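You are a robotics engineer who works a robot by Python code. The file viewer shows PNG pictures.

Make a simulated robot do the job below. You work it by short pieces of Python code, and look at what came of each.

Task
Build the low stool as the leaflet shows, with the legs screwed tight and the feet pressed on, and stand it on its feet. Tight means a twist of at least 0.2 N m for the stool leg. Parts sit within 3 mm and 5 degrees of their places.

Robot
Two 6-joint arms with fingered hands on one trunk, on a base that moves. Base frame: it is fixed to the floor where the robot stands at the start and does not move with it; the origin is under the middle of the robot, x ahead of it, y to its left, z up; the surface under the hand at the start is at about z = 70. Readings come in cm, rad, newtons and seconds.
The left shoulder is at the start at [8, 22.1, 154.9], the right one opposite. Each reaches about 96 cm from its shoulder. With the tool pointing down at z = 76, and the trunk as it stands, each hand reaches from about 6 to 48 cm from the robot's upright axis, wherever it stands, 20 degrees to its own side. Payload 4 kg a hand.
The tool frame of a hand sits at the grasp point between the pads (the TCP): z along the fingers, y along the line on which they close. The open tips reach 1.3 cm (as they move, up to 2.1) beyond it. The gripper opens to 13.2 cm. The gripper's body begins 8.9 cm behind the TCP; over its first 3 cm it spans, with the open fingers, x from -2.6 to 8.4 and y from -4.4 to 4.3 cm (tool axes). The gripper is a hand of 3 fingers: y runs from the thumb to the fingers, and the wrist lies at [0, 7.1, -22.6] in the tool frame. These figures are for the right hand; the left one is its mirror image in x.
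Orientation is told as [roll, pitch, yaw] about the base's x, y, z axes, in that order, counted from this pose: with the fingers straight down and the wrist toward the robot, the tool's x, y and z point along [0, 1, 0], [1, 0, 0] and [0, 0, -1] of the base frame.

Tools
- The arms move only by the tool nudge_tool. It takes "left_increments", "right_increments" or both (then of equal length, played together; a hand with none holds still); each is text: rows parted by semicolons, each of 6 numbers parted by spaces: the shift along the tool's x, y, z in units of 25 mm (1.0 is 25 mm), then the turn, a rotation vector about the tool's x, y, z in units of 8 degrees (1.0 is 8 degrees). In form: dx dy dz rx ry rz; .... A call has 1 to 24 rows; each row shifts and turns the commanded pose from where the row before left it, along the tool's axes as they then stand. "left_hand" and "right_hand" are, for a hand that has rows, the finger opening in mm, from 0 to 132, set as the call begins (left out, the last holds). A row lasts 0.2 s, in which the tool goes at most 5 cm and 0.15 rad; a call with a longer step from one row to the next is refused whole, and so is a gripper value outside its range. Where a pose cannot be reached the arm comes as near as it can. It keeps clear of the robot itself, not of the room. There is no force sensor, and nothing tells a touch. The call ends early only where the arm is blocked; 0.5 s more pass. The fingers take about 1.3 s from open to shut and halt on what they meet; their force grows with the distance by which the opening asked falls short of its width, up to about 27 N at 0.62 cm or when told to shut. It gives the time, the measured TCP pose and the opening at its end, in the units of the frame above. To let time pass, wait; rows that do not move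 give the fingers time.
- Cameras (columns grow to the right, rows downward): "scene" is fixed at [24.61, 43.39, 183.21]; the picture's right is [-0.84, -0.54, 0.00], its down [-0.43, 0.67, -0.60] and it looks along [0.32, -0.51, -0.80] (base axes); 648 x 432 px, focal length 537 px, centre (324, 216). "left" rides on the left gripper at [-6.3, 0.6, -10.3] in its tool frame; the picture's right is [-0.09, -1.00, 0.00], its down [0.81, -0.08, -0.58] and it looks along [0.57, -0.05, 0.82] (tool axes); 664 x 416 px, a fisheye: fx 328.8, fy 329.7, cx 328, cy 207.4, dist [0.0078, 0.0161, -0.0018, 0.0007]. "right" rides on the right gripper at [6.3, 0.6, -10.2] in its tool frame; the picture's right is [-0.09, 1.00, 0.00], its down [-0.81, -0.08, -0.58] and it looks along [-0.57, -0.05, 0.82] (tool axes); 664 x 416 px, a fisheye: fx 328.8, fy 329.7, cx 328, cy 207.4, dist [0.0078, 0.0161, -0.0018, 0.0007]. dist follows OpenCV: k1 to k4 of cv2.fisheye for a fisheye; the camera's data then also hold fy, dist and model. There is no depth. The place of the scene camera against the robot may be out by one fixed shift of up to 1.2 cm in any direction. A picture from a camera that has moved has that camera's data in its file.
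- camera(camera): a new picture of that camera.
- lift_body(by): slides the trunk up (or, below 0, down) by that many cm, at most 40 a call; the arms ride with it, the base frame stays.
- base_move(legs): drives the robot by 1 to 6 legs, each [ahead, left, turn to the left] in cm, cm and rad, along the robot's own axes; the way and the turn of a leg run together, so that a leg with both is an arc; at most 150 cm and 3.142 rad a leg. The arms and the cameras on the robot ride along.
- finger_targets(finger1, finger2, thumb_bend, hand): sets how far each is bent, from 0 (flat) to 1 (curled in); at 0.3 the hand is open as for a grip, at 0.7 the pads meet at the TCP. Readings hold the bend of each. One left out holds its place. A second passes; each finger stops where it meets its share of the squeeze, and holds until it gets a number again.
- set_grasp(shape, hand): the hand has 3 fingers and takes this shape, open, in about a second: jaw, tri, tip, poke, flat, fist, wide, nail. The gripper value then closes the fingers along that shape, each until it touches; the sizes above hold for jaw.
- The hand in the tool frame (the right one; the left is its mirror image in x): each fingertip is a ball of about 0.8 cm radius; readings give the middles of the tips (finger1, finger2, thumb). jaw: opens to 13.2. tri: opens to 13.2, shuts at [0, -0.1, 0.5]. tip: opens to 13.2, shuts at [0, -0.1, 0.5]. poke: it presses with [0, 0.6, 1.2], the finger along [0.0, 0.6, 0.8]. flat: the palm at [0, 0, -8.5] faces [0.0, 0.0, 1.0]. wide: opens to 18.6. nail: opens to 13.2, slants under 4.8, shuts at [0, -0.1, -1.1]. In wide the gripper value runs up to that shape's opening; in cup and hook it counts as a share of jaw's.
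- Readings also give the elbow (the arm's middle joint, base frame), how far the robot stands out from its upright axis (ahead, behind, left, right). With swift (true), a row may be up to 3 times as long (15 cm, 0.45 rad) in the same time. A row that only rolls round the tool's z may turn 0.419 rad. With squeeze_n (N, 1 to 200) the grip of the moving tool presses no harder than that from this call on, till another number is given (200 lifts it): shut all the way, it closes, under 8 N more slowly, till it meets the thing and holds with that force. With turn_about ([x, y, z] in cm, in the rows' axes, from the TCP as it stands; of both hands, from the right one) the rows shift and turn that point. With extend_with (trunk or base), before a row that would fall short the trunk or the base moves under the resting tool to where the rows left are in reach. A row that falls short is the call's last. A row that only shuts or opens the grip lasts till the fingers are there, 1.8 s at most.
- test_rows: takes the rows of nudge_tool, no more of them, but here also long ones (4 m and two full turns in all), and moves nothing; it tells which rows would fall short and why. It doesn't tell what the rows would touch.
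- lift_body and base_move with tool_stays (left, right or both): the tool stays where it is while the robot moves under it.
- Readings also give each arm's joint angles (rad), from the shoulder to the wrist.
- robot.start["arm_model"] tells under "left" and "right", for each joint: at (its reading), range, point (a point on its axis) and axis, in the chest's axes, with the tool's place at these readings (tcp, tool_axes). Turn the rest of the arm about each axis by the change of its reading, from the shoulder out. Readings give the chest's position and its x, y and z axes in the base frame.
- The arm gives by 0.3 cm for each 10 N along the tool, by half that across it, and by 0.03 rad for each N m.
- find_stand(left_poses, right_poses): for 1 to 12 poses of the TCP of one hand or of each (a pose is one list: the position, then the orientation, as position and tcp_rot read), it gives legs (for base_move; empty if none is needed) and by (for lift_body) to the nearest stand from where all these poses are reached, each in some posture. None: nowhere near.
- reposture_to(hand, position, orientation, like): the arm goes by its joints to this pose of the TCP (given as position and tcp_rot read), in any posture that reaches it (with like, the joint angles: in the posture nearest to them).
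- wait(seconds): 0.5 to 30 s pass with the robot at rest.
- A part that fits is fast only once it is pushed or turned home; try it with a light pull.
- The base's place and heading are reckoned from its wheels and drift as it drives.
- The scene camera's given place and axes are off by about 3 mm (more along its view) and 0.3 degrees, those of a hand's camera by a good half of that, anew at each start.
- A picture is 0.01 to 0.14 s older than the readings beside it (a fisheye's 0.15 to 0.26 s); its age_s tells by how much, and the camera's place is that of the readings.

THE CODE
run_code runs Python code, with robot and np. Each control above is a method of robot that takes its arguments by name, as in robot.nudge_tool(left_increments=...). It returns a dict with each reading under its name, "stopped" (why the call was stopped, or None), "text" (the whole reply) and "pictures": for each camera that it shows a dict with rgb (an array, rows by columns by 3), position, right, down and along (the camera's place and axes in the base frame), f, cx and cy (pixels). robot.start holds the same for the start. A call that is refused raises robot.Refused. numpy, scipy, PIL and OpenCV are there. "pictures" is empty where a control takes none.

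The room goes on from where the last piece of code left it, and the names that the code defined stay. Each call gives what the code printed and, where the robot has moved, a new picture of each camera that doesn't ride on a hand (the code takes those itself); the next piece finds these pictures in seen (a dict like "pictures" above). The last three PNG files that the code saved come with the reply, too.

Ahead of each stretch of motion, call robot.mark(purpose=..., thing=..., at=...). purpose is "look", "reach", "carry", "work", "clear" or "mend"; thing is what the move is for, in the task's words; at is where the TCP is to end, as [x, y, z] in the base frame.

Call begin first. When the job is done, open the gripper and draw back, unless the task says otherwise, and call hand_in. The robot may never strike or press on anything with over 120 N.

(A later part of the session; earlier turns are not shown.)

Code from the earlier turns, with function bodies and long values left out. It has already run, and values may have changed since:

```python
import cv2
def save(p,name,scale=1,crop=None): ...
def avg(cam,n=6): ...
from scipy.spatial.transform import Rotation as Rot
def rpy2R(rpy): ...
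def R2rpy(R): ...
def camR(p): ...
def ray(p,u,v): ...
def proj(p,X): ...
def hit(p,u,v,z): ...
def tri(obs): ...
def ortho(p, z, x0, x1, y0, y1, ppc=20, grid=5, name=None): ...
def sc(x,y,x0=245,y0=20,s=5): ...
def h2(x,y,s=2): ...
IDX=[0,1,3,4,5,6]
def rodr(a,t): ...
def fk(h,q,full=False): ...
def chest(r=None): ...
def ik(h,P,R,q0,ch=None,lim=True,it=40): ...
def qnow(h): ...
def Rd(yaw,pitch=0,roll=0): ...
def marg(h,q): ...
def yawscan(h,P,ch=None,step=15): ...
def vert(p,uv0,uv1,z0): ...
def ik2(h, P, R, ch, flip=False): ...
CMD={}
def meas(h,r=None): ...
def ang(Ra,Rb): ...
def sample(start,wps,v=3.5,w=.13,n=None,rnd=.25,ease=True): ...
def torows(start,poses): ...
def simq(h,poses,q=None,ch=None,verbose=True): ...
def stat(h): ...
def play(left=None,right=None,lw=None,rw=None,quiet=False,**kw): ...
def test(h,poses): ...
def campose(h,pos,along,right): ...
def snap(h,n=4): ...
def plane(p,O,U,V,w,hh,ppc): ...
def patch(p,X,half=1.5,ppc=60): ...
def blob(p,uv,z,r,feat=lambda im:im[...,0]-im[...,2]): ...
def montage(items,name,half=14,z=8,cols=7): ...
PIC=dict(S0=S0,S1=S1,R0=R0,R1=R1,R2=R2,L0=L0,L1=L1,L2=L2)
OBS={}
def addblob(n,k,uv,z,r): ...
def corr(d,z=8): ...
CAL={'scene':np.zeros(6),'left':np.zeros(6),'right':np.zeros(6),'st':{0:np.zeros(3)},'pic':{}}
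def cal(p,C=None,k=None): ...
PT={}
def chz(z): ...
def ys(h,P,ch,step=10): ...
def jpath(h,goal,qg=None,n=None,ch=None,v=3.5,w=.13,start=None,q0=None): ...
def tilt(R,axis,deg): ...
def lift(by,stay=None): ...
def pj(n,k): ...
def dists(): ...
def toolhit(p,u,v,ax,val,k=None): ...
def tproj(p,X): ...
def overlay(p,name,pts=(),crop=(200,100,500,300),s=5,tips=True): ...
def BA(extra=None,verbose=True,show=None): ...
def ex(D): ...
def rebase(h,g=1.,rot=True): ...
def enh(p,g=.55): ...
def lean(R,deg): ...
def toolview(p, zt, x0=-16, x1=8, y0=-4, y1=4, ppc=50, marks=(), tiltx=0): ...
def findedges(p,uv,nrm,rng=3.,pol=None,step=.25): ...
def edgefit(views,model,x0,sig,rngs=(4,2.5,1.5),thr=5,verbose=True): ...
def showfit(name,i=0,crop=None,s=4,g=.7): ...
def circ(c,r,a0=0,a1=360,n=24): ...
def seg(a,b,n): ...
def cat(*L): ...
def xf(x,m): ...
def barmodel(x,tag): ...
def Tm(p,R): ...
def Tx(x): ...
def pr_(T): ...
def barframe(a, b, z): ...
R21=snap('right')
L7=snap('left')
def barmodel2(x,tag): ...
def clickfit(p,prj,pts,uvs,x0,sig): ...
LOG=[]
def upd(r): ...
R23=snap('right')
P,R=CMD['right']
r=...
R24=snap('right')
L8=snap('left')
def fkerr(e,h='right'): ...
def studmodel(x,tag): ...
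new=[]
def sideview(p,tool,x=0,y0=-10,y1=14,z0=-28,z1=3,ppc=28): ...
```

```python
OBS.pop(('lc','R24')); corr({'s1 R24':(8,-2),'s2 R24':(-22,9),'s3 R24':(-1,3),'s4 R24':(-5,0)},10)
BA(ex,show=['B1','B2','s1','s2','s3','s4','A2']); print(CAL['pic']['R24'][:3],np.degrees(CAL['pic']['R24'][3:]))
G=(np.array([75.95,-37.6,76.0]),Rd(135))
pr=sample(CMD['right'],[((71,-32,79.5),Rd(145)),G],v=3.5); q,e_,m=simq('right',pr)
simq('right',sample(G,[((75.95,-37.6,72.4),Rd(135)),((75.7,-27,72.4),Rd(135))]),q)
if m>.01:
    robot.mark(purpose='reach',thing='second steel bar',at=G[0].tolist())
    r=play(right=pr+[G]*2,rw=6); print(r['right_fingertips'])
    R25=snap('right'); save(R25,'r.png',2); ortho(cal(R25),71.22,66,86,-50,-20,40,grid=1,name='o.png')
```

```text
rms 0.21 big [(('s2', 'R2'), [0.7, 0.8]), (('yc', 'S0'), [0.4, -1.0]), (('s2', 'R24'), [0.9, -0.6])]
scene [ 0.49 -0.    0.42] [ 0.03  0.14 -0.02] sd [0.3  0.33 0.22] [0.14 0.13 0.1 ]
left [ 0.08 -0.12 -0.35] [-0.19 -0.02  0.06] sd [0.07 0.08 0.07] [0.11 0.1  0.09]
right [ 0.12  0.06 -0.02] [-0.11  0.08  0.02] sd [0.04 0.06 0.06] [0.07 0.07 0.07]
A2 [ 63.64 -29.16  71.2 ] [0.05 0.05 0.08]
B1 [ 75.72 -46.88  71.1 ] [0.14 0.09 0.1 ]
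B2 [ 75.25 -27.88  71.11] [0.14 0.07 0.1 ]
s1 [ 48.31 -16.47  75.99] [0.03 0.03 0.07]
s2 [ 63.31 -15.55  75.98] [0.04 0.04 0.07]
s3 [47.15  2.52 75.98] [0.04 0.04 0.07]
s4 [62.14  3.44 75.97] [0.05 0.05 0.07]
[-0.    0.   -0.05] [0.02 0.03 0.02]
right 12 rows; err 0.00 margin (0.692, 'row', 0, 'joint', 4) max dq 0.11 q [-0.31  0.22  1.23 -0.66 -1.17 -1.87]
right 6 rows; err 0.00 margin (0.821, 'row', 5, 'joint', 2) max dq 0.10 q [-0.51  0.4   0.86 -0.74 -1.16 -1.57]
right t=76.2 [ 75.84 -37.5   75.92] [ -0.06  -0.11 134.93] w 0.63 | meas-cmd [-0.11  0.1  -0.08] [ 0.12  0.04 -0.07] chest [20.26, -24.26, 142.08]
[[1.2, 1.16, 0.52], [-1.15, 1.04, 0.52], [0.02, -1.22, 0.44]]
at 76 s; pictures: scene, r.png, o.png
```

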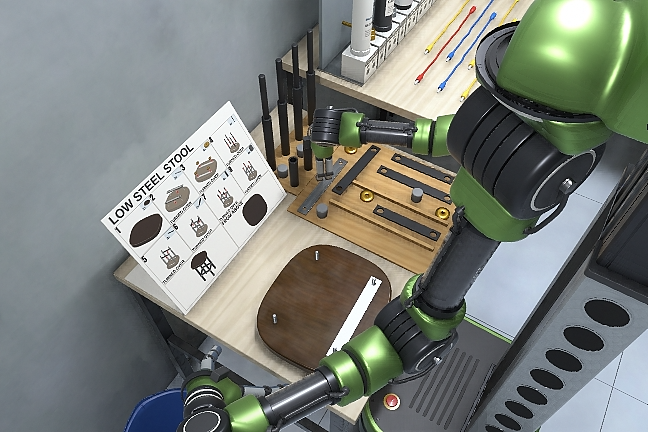

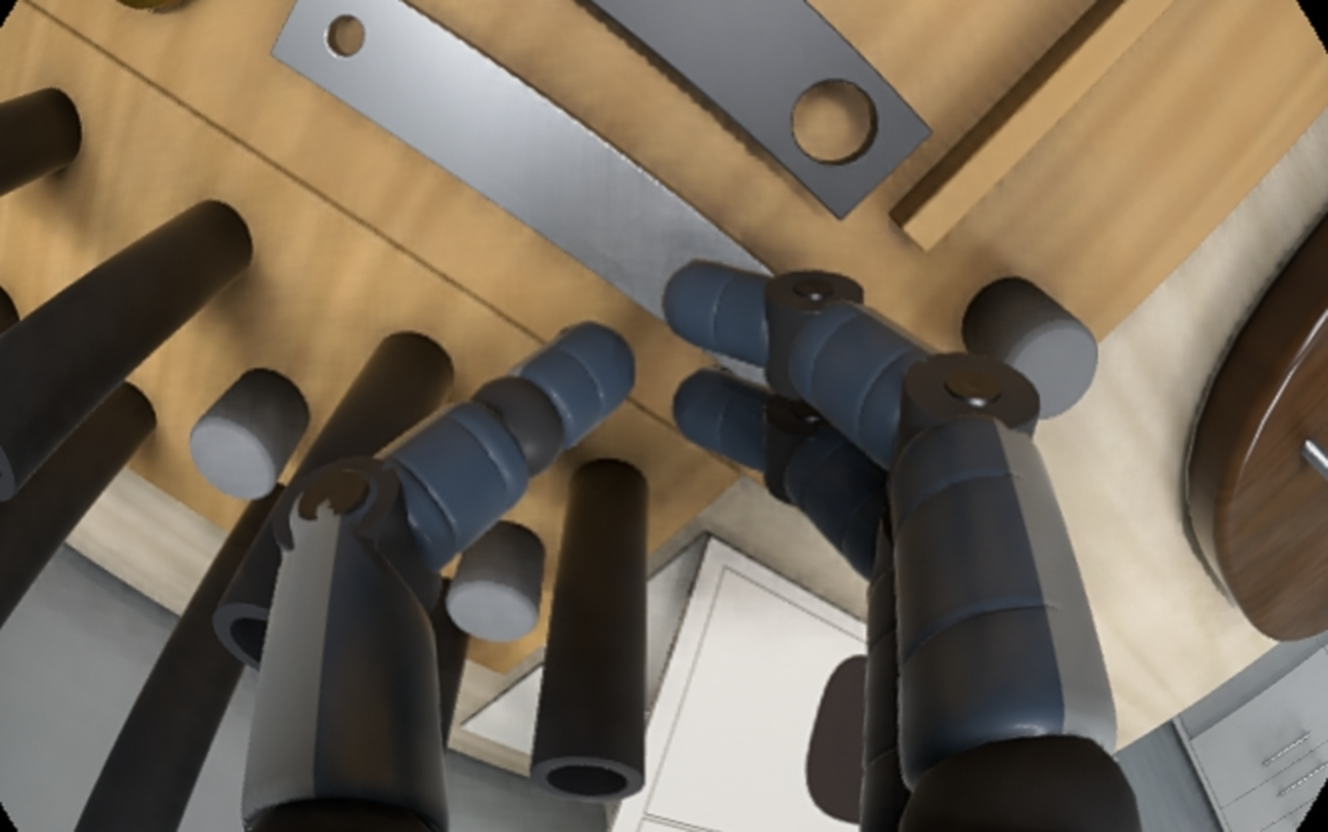

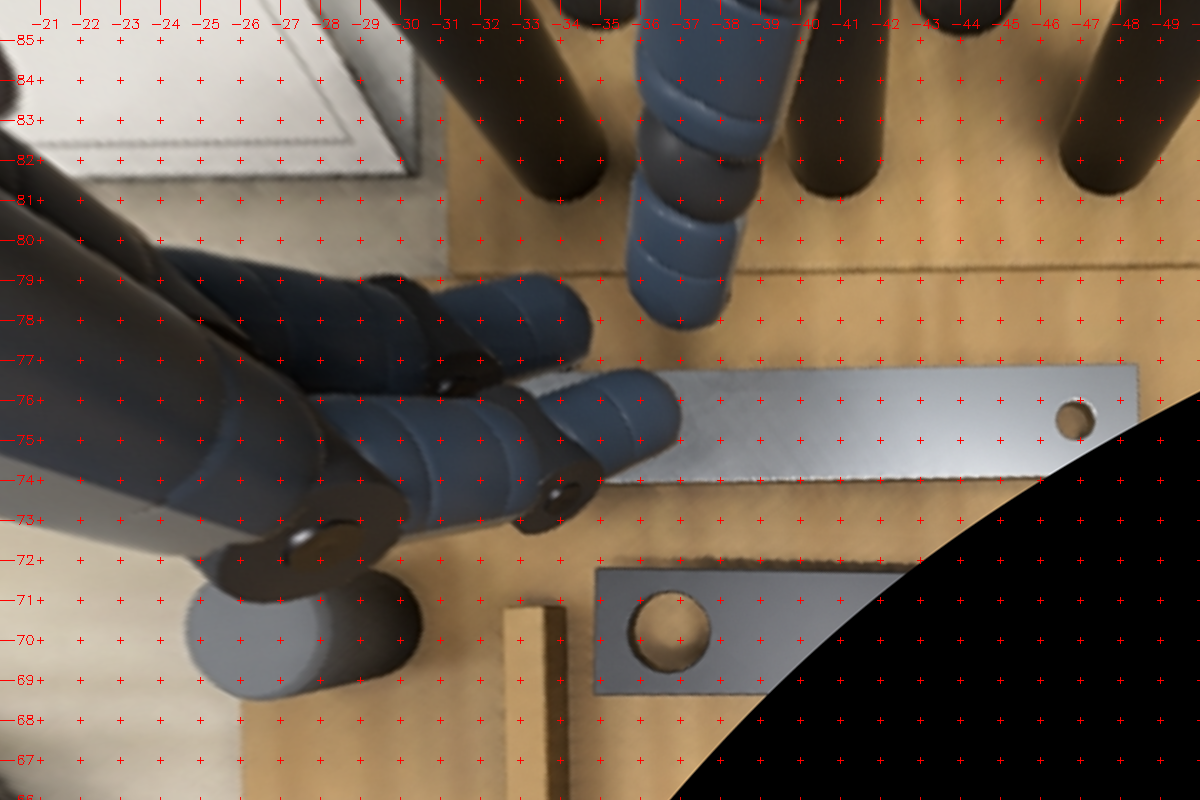

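```python
PIC['R25']=R25
rebase('right'); R=Rd(135); A=np.array([75.68,-37.9,72.5])
robot.mark(purpose='work',thing='second steel bar, slid over the tray edge',at=[75.45,-27.3,72.7])
r=play(right=sample(CMD['right'],[(A+[0,0,1],R)],v=1.3,ease=False)+[(A+[0,0,.5],R),(A+[0,0,.2],R),(A,R)],rw=2)
r=play(right=sample(CMD['right'],[(A+[-.24,10.5,0],R)],v=1.3)+[(A+[-.24,10.5,0],R)]*2)
R26=snap('right'); ortho(cal(R26),71.22,66,86,-42,-12,40,grid=1,name='o.png')
```

```text
right t=77.6 [ 75.76 -38.07  72.53] [ -0.06  -0.11 134.93] w 0.03 | meas-cmd [ 0.08 -0.17  0.03] [ 0.12  0.04 -0.07] chest [20.26, -24.26, 142.09]
right t=80.1 [ 75.45 -27.33  72.53] [  0.23   0.11 135.05] w 0.03 | meas-cmd [0.01 0.07 0.03] [-0.24  0.08  0.05] chest [20.28, -24.21, 142.08]
at 80 s; pictures: scene, o.png
```

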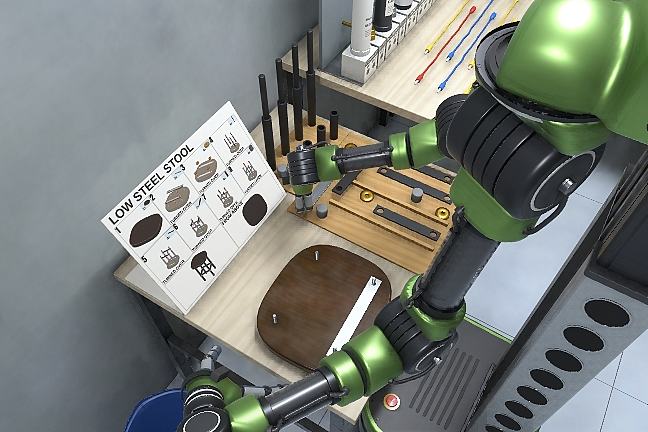

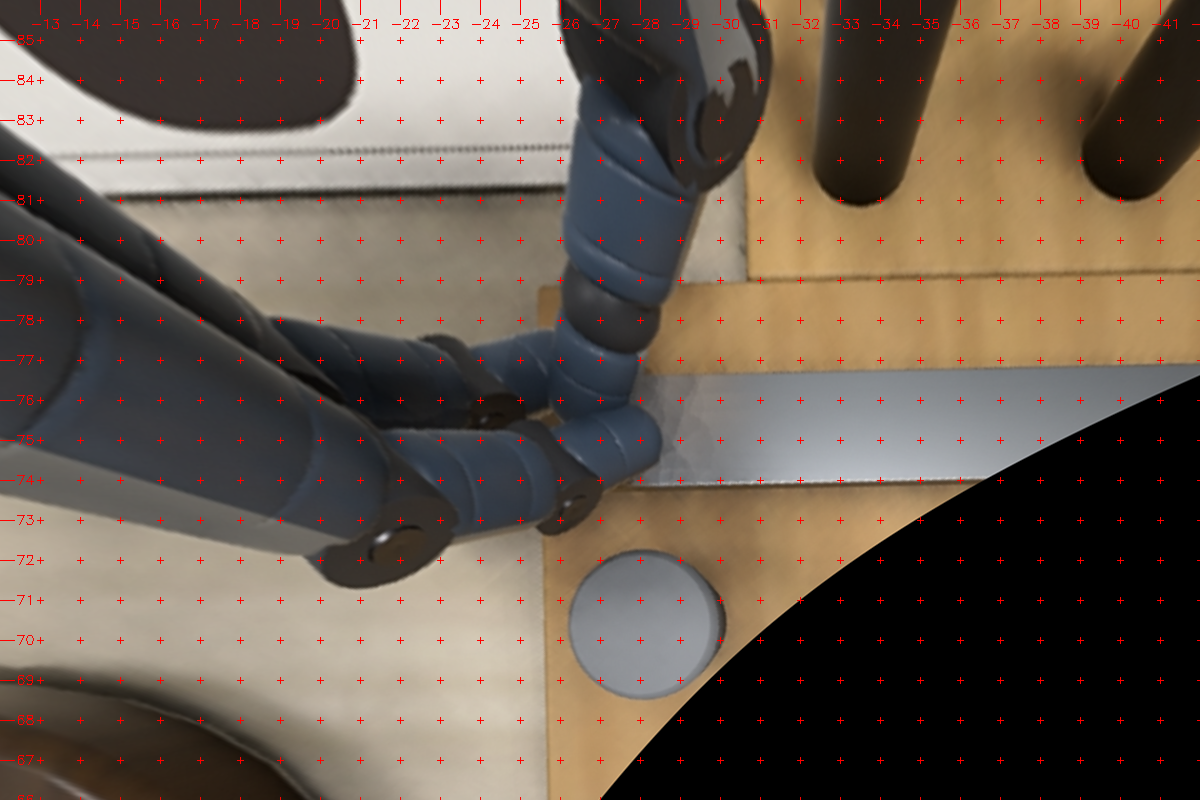

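```python
robot.mark(purpose='mend',thing='second steel bar, pressed at its middle',at=[75.65,-37.9,72.4])
A=np.array([75.6,-37.8,72.15])
r=play(right=sample(CMD['right'],[(CMD['right'][0]+[0,-1.5,.6],R),(A+[0,1,1],R),(A+[0,0,.5],R)],v=2.5)+[(A+[0,0,.2],R),(A,R),(A,R)]); print(r['right_fingertips'])
R26=snap('right'); ortho(cal(R26),71.22,66,86,-50,-20,40,grid=1,name='o.png')
```

```text
right t=82.1 [ 75.74 -37.75  72.45] [  0.11   0.11 135.05] w 0.03 | meas-cmd [0.14 0.05 0.3 ] [-0.16 -0.    0.05] chest [19.99, -24.21, 142.14]
[[1.13, 0.01, 0.26], [-1.24, 0.09, 0.32], [-0.04, -0.02, -0.01]]
at 82 s; pictures: scene, o.png
```

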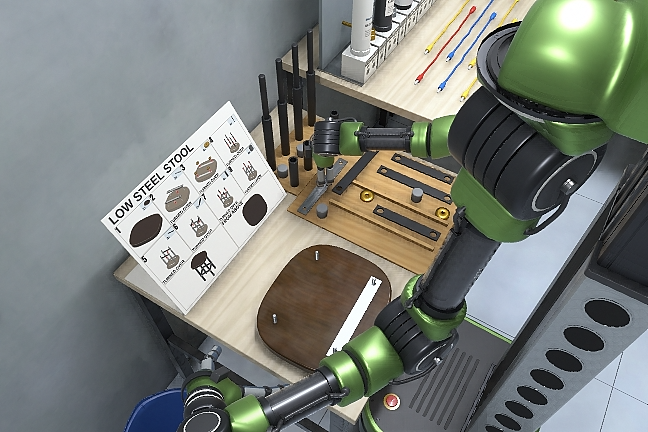

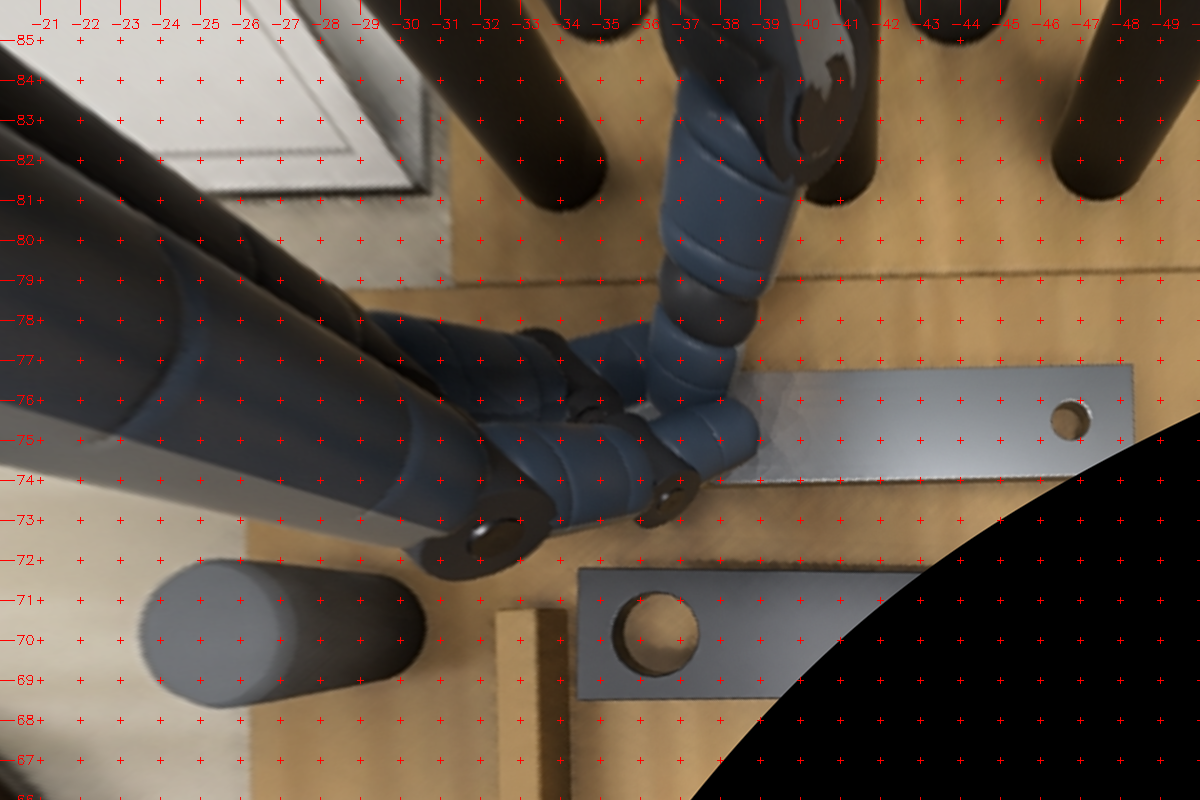

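```python
robot.mark(purpose='work',thing='second steel bar, slid over the tray edge',at=[75.4,-27.4,72.4])
r=play(right=sample(CMD['right'],[(A+[-.24,10.3,0],R)],v=1.3)+[(A+[-.24,10.3,0],R)]*2)
R26=snap('right'); ortho(cal(R26),71.22,66,86,-42,-12,40,grid=1,name='o.png')
```

```text
right t=84.5 [ 75.59 -27.71  72.45] [  0.29   0.34 134.99] w 0.03 | meas-cmd [ 0.23 -0.21  0.3 ] [-0.45 -0.04 -0.01] chest [20.12, -24.25, 142.13]
at 85 s; pictures: scene, o.png
```

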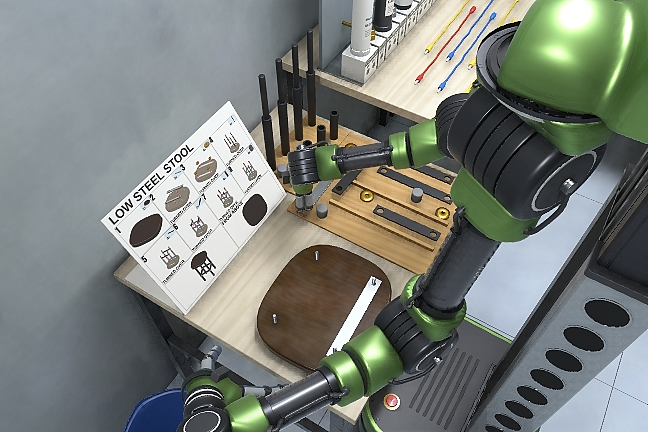

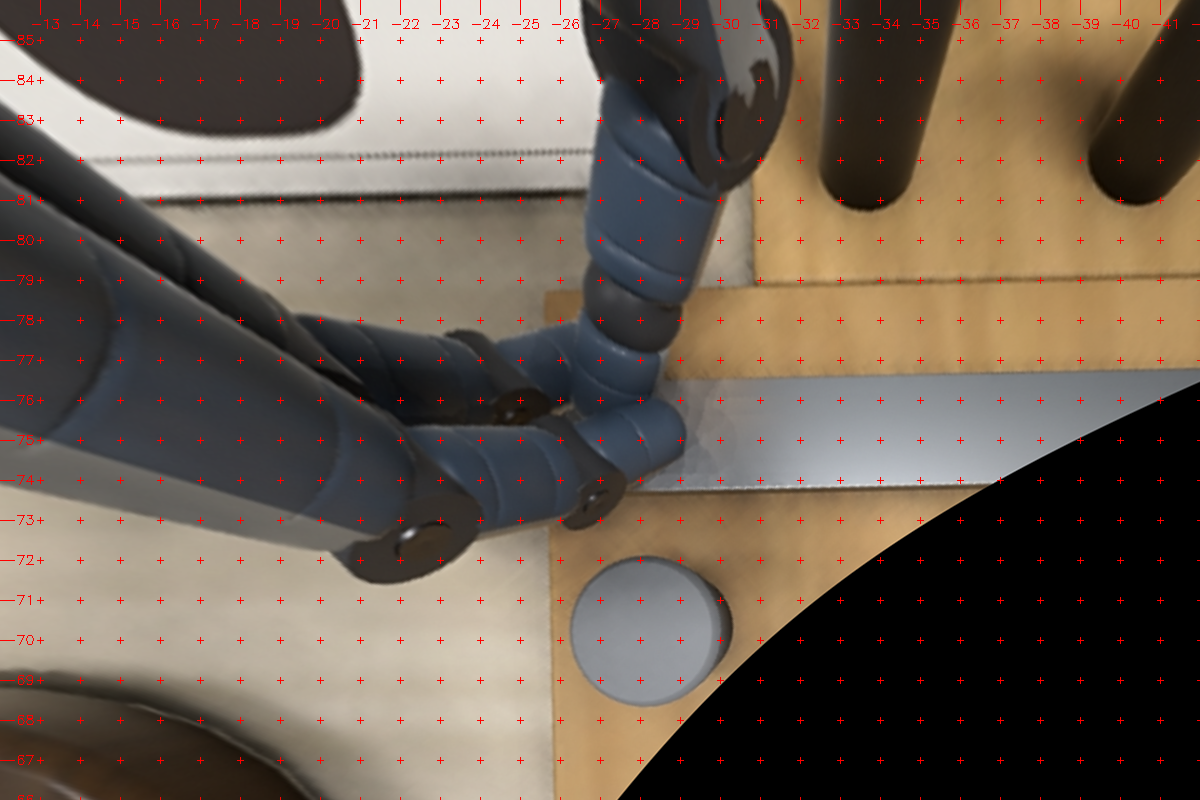

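```python
Rp=lean(Rd(91.3),3); B1=np.array([75.5,-46.8,71.22])
th=np.array([0,-4.85,.42]); Pp=B1+[0,0,.62]-Rp@th; print(Pp)
pr=sample(CMD['right'],[(CMD['right'][0]+[0,-1,2.6],Rd(131)),(Pp+[0,1,2.4],Rp),(Pp+[0,0,1.6],Rp)],v=2.5); q,e_,m=simq('right',pr)
simq('right',sample(pr[-1],[(Pp,Rp),(Pp+[-.24,10.5,0],Rp)]),q)
robot.mark(purpose='mend',thing='second steel bar, thumb to its rear hole',at=Pp.tolist())
r=play(right=pr[:2],quiet=True); r=play(right=pr[2:]+[pr[-1]]*3,rw=80); print(r['right_fingertips'])
R27=snap('right'); overlay(enh(R27),'r.png',np.vstack([proj(cal(R27),circ(B1,.5)[0])]),crop=(100,60,560,330),s=3)
```

```text
[ 75.39 -41.98  72.51]
right 9 rows; err 0.01 margin (0.481, 'row', 7, 'joint', 4) max dq 0.08 q [-0.21  0.34  1.01 -0.63 -1.51 -1.29]
right 5 rows; err 0.00 margin (0.501, 'row', 4, 'joint', 4) max dq 0.07 q [-0.41  0.49  0.73 -0.59 -1.51 -1.05]
right t=87.6 [ 75.47 -42.07  74.11] [ 0.17 -2.92 91.33] w 7.9 | meas-cmd [ 0.08 -0.09 -0.  ] [-0.08  0.17  0.04] chest [20.29, -24.35, 142.09]
[[1.22, 4.84, 0.48], [-1.2, 4.73, 0.51], [0.01, -4.85, 0.34]]
at 88 s; pictures: scene, r.png
```

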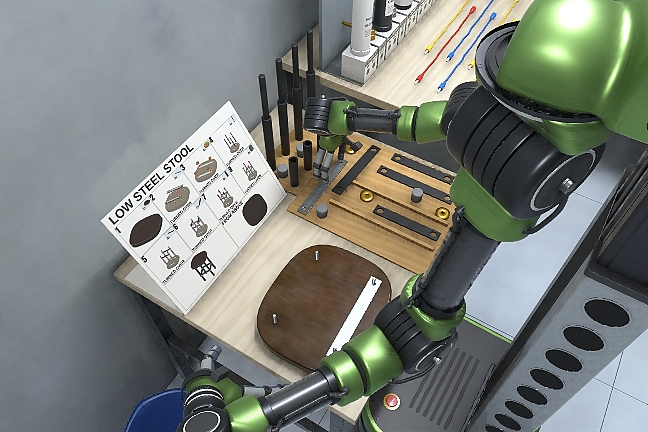

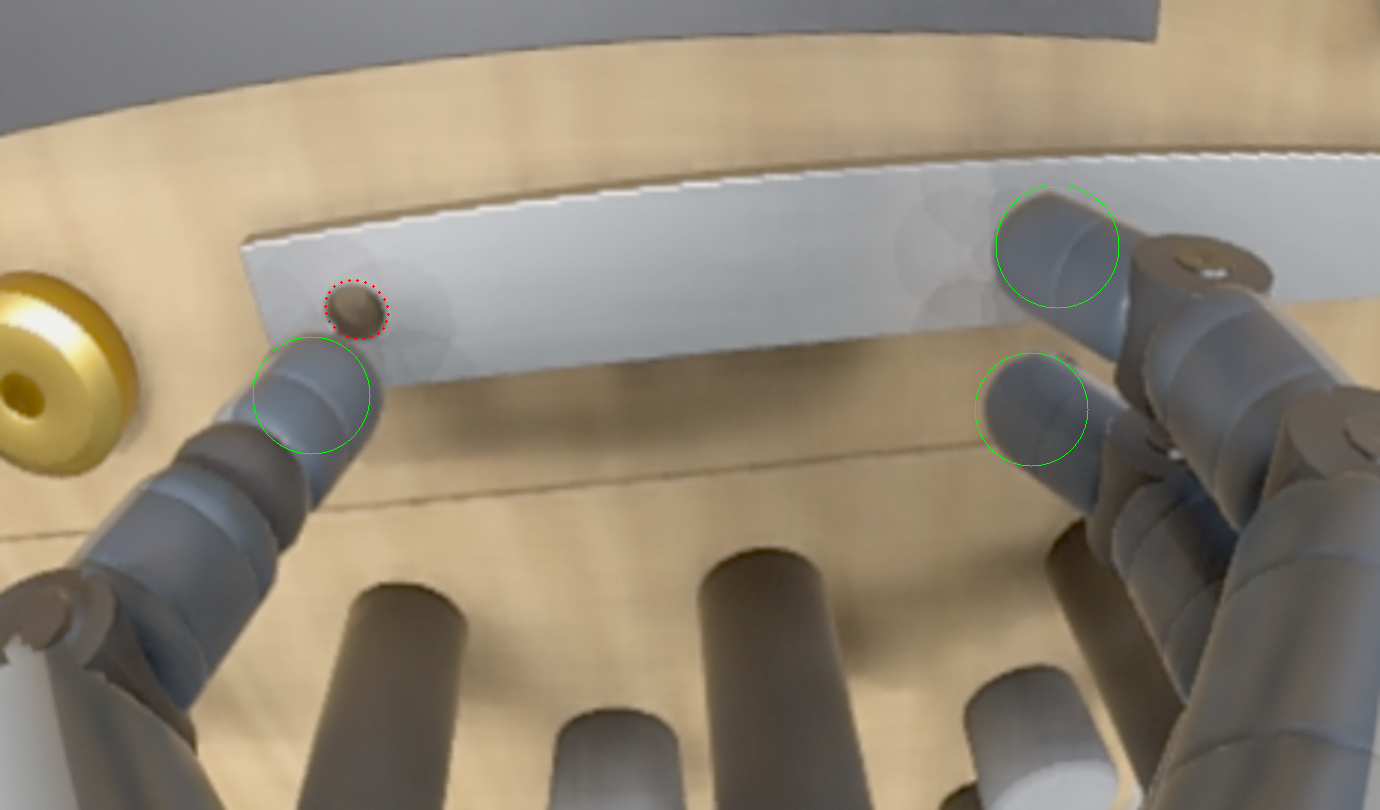

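```python
PIC['R27']=R27
A=Pp+[-.03,0,-.3]
robot.mark(purpose='work',thing='second steel bar, slid over the tray edge',at=(A+[-.24,10.4,0]).tolist())
r=play(right=[(A+[0,0,dz],Rp) for dz in (1.3,.7,.3,0)]+sample((A,Rp),[(A+[-.24,10.4,0],Rp)],v=1.3)+[(A+[-.24,10.4,0],Rp)]*2)
R28=snap('right'); ortho(cal(R28),71.22,66,86,-42,-12,40,grid=1,name='o.png')
```

```text
right t=91.1 [ 75.35 -31.94  72.86] [-0.23 -1.03 91.44] w 8.0 | meas-cmd [ 0.23 -0.36  0.65] [-1.96 -0.28  0.14] chest [19.87, -24.35, 142.12]
at 91 s; pictures: scene, o.png
```

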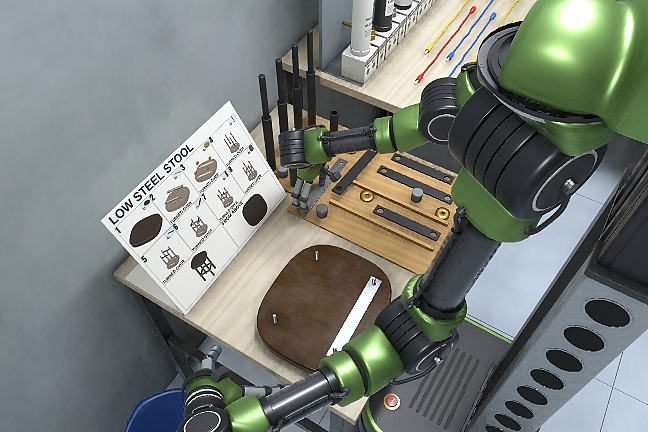

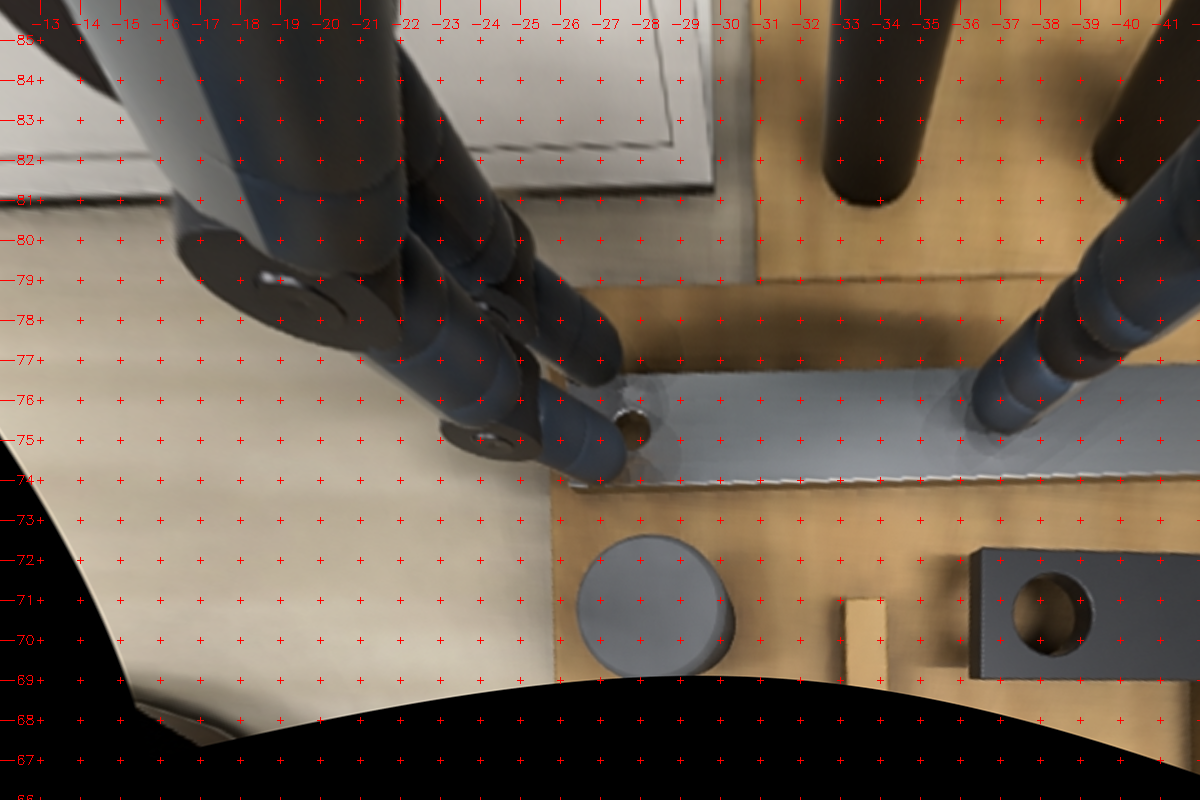

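```python
Rp=lean(Rd(91.3),5); E=np.array([75.62,-49.1,0]); th=np.array([0,-4.85,.34]); A=E-Rp@th; A[2]=72.72; print(A)
robot.mark(purpose='mend',thing='second steel bar, pushed by its end',at=A.tolist())
pr=sample(CMD['right'],[(CMD['right'][0]+[0,-1,1.8],Rp),(A+[0,1,1.6],Rp),(A+[0,0,.5],Rp)],v=2.5)+[(A+[0,0,.15],Rp),(A,Rp)]
r=play(right=pr)
robot.mark(purpose='work',thing='second steel bar, slid over the tray edge',at=(A+[-.12,5,0]).tolist())
r=play(right=sample(CMD['right'],[(A+[-.12,5.5,0],Rp)],v=1.0)+[(A+[-.12,5.5,0],Rp)]*2)
R29=snap('right'); ortho(cal(R29),71.22,66,86,-50,-16,35,grid=1,name='o.png')
```

```text
[ 75.51 -44.3   72.72]
right t=93.4 [ 75.58 -44.7   72.64] [ 0.17 -4.64 91.5 ] w 8.0 | meas-cmd [ 0.07 -0.4  -0.08] [-0.36  0.16  0.22] chest [20.17, -24.32, 142.0]
right t=95.2 [ 75.43 -39.05  72.62] [ 0.11 -4.76 91.5 ] w 7.77 | meas-cmd [ 0.04 -0.25 -0.1 ] [-0.25  0.11  0.21] chest [20.16, -24.31, 142.0]
at 95 s; pictures: scene, o.png
```

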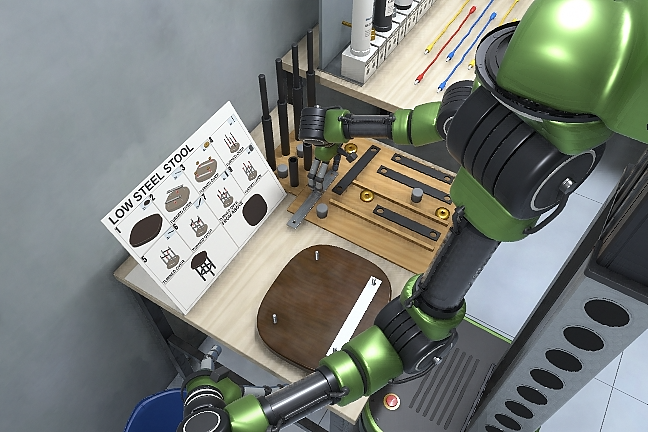

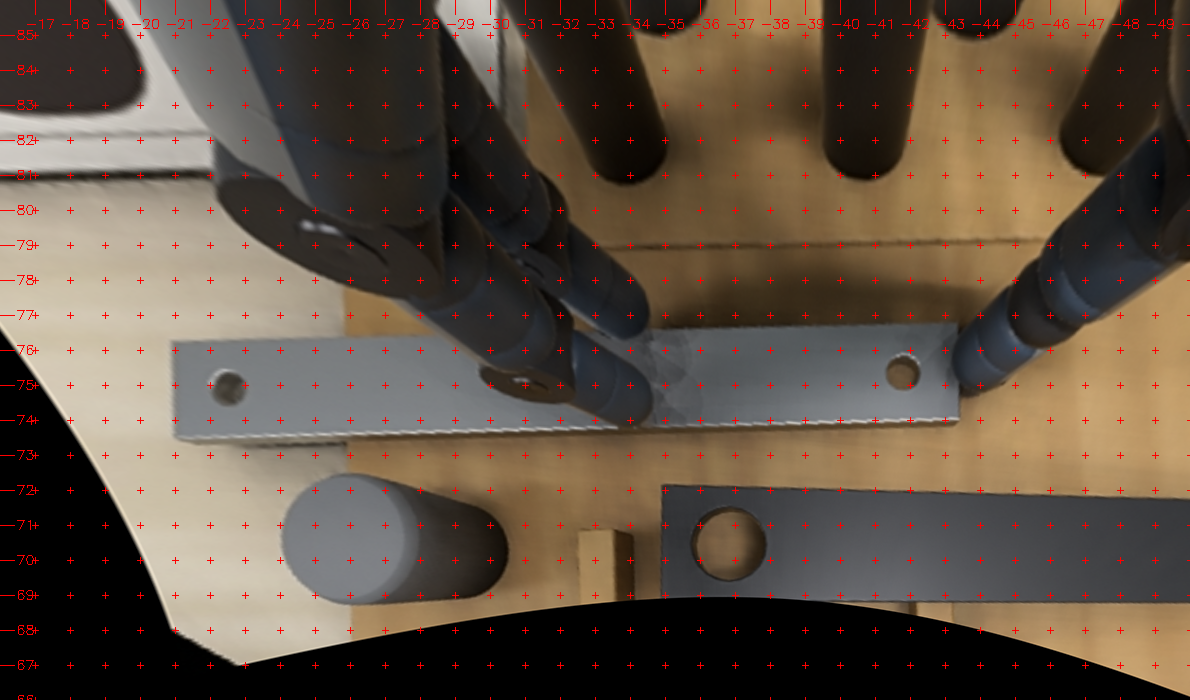

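```python
A=CMD['right'][0]+[-.13,5.55,0]
r=play(right=sample(CMD['right'],[(A,Rp)],v=1.0)+[(A,Rp)])
G=(np.array([74.9,-23.3,74.3]),Rd(181.4))
robot.mark(purpose='reach',thing='second steel bar',at=G[0].tolist())
r=play(right=[(A+[0,-.3,.8],Rp),(A+[0,-.2,2.3],Rp)],quiet=True)
pr=sample(CMD['right'],[((74.6,-25.5,76.5),Rd(120)),((74.8,-23.4,76),Rd(172)),G],v=3,w=.145); q,e_,m=simq('right',pr)
r=play(right=pr+[G]*2,rw=40)
R30=snap('right'); ortho(cal(R30),71.3,66,86,-34,-10,45,grid=1,name='o.png')
```

```text
right t=97.3 [ 75.33 -33.49  72.94] [ 0.11 -4.87 91.39] w 7.78 | meas-cmd [ 0.07 -0.24  0.22] [-0.13  0.11  0.1 ] chest [20.17, -24.29, 142.0]
right 13 rows; err 0.00 margin (0.437, 'row', 0, 'joint', 4) max dq 0.15 q [-0.52  0.26  1.13 -0.43 -0.8  -2.44]
right t=101.4 [ 74.98 -23.62  74.16] [   0.23    0.17 -178.42] w 3.92 | meas-cmd [ 0.08 -0.32 -0.14] [-0.22 -0.18  0.18] chest [20.14, -24.27, 142.01]
at 101 s; pictures: scene, o.png
```

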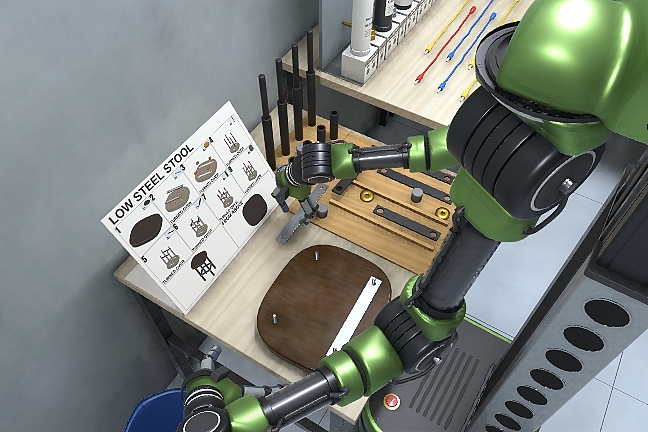

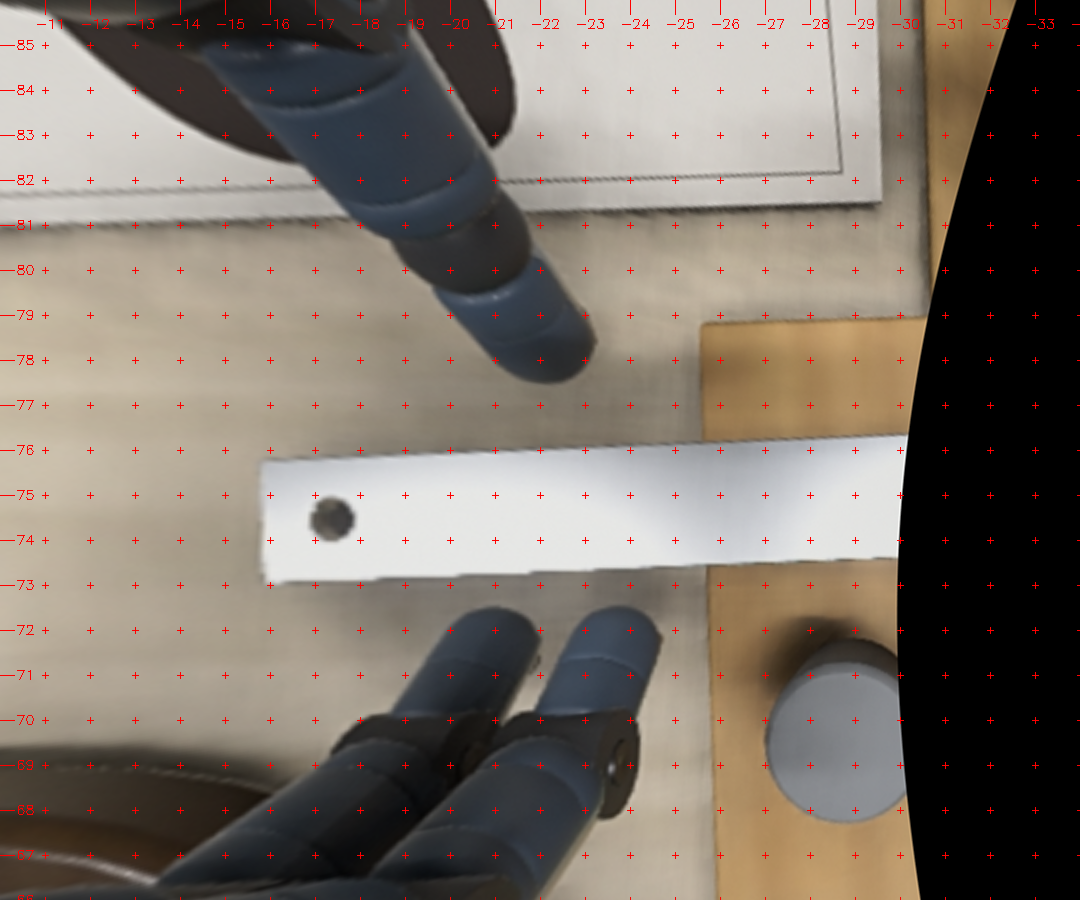

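```python
PIC['R30']=R30
def barB(x,tag):
    w=1.405;e=10.98
    return xf(x,cat(seg((3,-w,0),(-10.7,-w,0),30),seg((3,w,0),(-10.7,w,0),30),seg((-e,-1.1,0),(-e,1.1,0),8),circ((-9.51,0,0),.52,-100,100,12)))
def barB2(x,tag):
    w=1.405;e=10.98
    return xf(x,cat(seg((3,-w,0),(-1.5,-w,0),14),seg((3,w,0),(-.8,w,0),14),seg((-5,-w,0),(-10.7,-w,0),16),seg((-6,w,0),(-10.7,w,0),16),seg((-e,-1.1,0),(-e,1.1,0),8),circ((-9.51,0,0),.52,-100,100,12)))
x=edgefit([(R30,lambda X:tproj(R30,X),0)],barB,[3.2,.1,2.95,0,0,-.012],[.4,.3,.3,.004,.004,.02]); Tw=Tm(*R30['tool'])@Tx(x); print(Tw[:3,3],np.degrees(R2rpy(Tw[:3,:3])))
rebase('right'); yaw=np.degrees(R2rpy(Tw[:3,:3]))[2]; R=Rd(yaw); C=(Tw@[-3.3,0,0,1])[:3]; C[2]=71.45; print(C)
robot.mark(purpose='reach',thing='second steel bar',at=C.tolist())
r=play(right=sample(CMD['right'],[(C+[0,0,1.2],R),(C,R)],v=.7))
r=play(right=[(C,R)]*4,rw=0,squeeze_n=27); print(r['right_fingertips'])
R31=snap('right')
robot.mark(purpose='carry',thing='second steel bar',at=(C+[0,0,3]).tolist())
r=play(right=[(C+[0,0,dz],R) for dz in (.2,.6,1.2,1.9,2.5,2.9,3,3,3)]); print(r['right_fingertips'])
R32=snap('right'); save(np.vstack([toolview(R31,.22,x0=-10,ppc=60),toolview(R32,.22,x0=-10,ppc=60)]),'r.png')
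```

```text
edgefit n [80] med|r| [0.24]
[ 74.84 -26.22  70.72] [  -0.02    0.15 -177.65]
[ 74.7  -22.92  71.45]
right t=103.0 [ 74.78 -22.77  71.58] [   0.     -0.17 -177.9 ] w 3.92 | meas-cmd [0.08 0.15 0.13] [-0.01  0.17 -0.26] chest [20.16, -24.38, 142.04]
right t=105.3 [ 74.76 -22.77  71.57] [   0.     -0.17 -177.9 ] w 2.54 | meas-cmd [0.06 0.15 0.12] [-0.01  0.17 -0.26] chest [20.18, -24.38, 142.04]
[[1.19, 1.92, 0.46], [-1.22, 1.88, 0.52], [-0.02, -1.89, 0.34]]
right t=107.2 [ 74.81 -22.81  74.51] [  -0.34   -0.11 -178.02] w 2.52 | meas-cmd [0.11 0.11 0.06] [ 0.34  0.13 -0.37] chest [20.18, -24.38, 142.04]
[[1.19, 1.92, 0.46], [-1.22, 1.88, 0.52], [-0.02, -1.89, 0.34]]
at 107 s; pictures: scene, r.png
```

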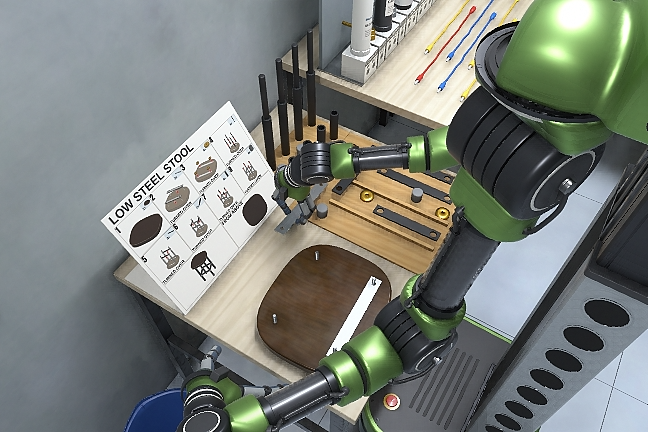

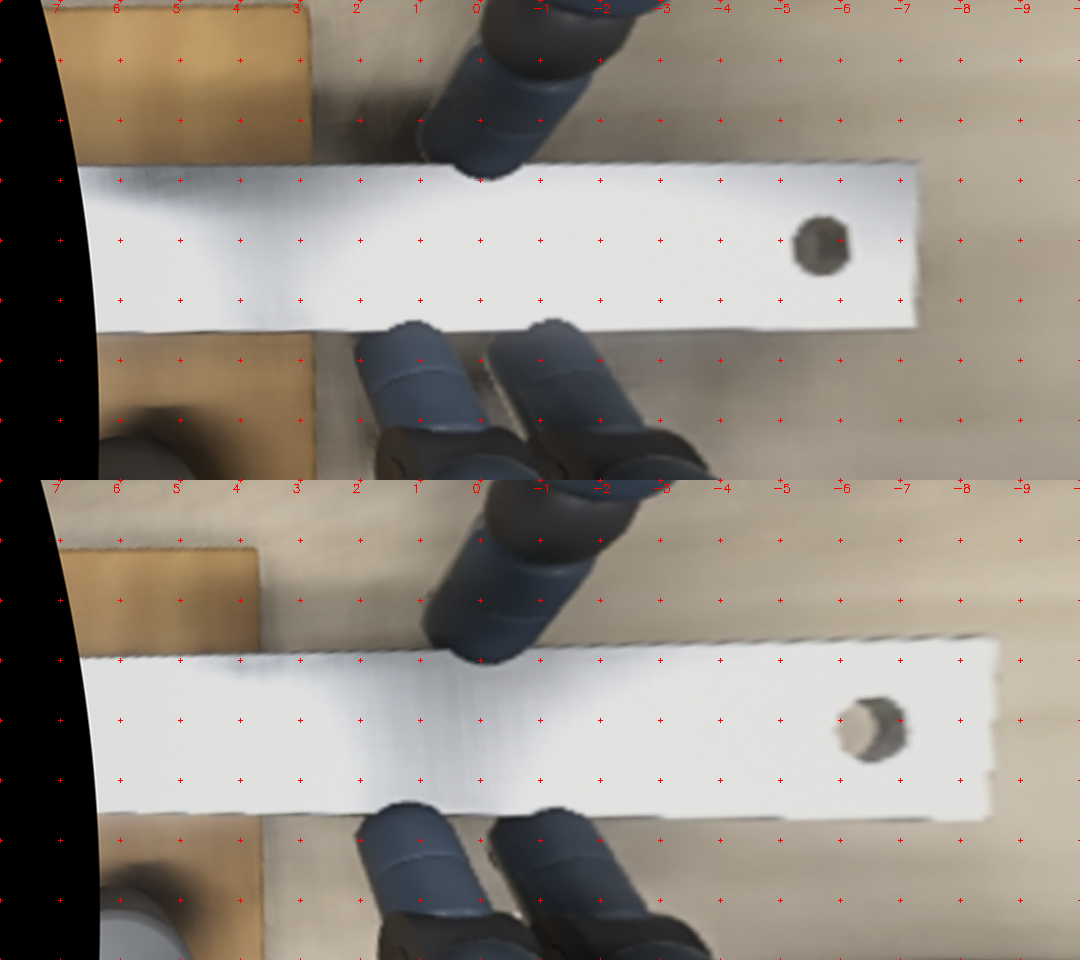

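```python
xb=np.array([3.7,.1,.85,0,np.radians(-8.5),np.radians(-.3)])
G=pr_(barframe(PT['s2'],PT['s4'],77.5)@np.linalg.inv(Tx(xb))); print(G[0],np.degrees(R2rpy(G[1])))
W1=(np.array([74,-21,78.3]),tilt(Rd(182.5),[0,1,0],6)); W2=(G[0]+[.8,-1.2,1.2],G[1])
pr=sample(CMD['right'],[W1,W2,G],v=2.2,w=.1); q,e_,m=simq('right',pr)
Tb=Tx(xb); print(np.array([np.r_[(Tm(*p)@Tb@[-11,0,.4,1])[:3],(Tm(*p)@Tb@[11,0,.4,1])[:3]] for p in pr])[::2])
robot.mark(purpose='carry',thing='second steel bar onto the far studs',at=G[0].tolist())
r=play(right=pr+[G]*4)
R33=snap('right',8); L9=snap('left',8); save(R33,'r.png',2); save(enh(L9,.7),'l.png',8,(330,60,440,190))
```

```text
[62.61 -2.27 77.79] [   8.5     0.02 -176.78]
right 14 rows; err 0.00 margin (0.56, 'row', 0, 'joint', 5) max dq 0.09 q [-1.04  0.53  0.82 -0.72 -1.13 -1.96]
[[ 74.08 -15.23  75.57  75.1  -37.04  72.86]
 [ 73.02 -12.97  77.79  74.1  -34.92  76.78]
 [ 70.92  -9.5   78.01  72.06 -31.46  77.29]
 [ 68.75  -5.95  78.09  69.95 -27.91  77.56]
 [ 66.59  -2.4   78.17  67.84 -24.36  77.83]
 [ 64.42   1.15  78.24  65.73 -20.81  78.1 ]
 [ 62.36   4.46  77.57  63.71 -17.5   77.57]]
right t=110.9 [62.79 -1.96 77.97] [   8.59   -0.23 -176.53] w 2.27 | meas-cmd [0.18 0.31 0.18] [-0.11  0.25  0.25] chest [20.19, -24.25, 141.98]
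at 111 s; pictures: scene, r.png, l.png
```

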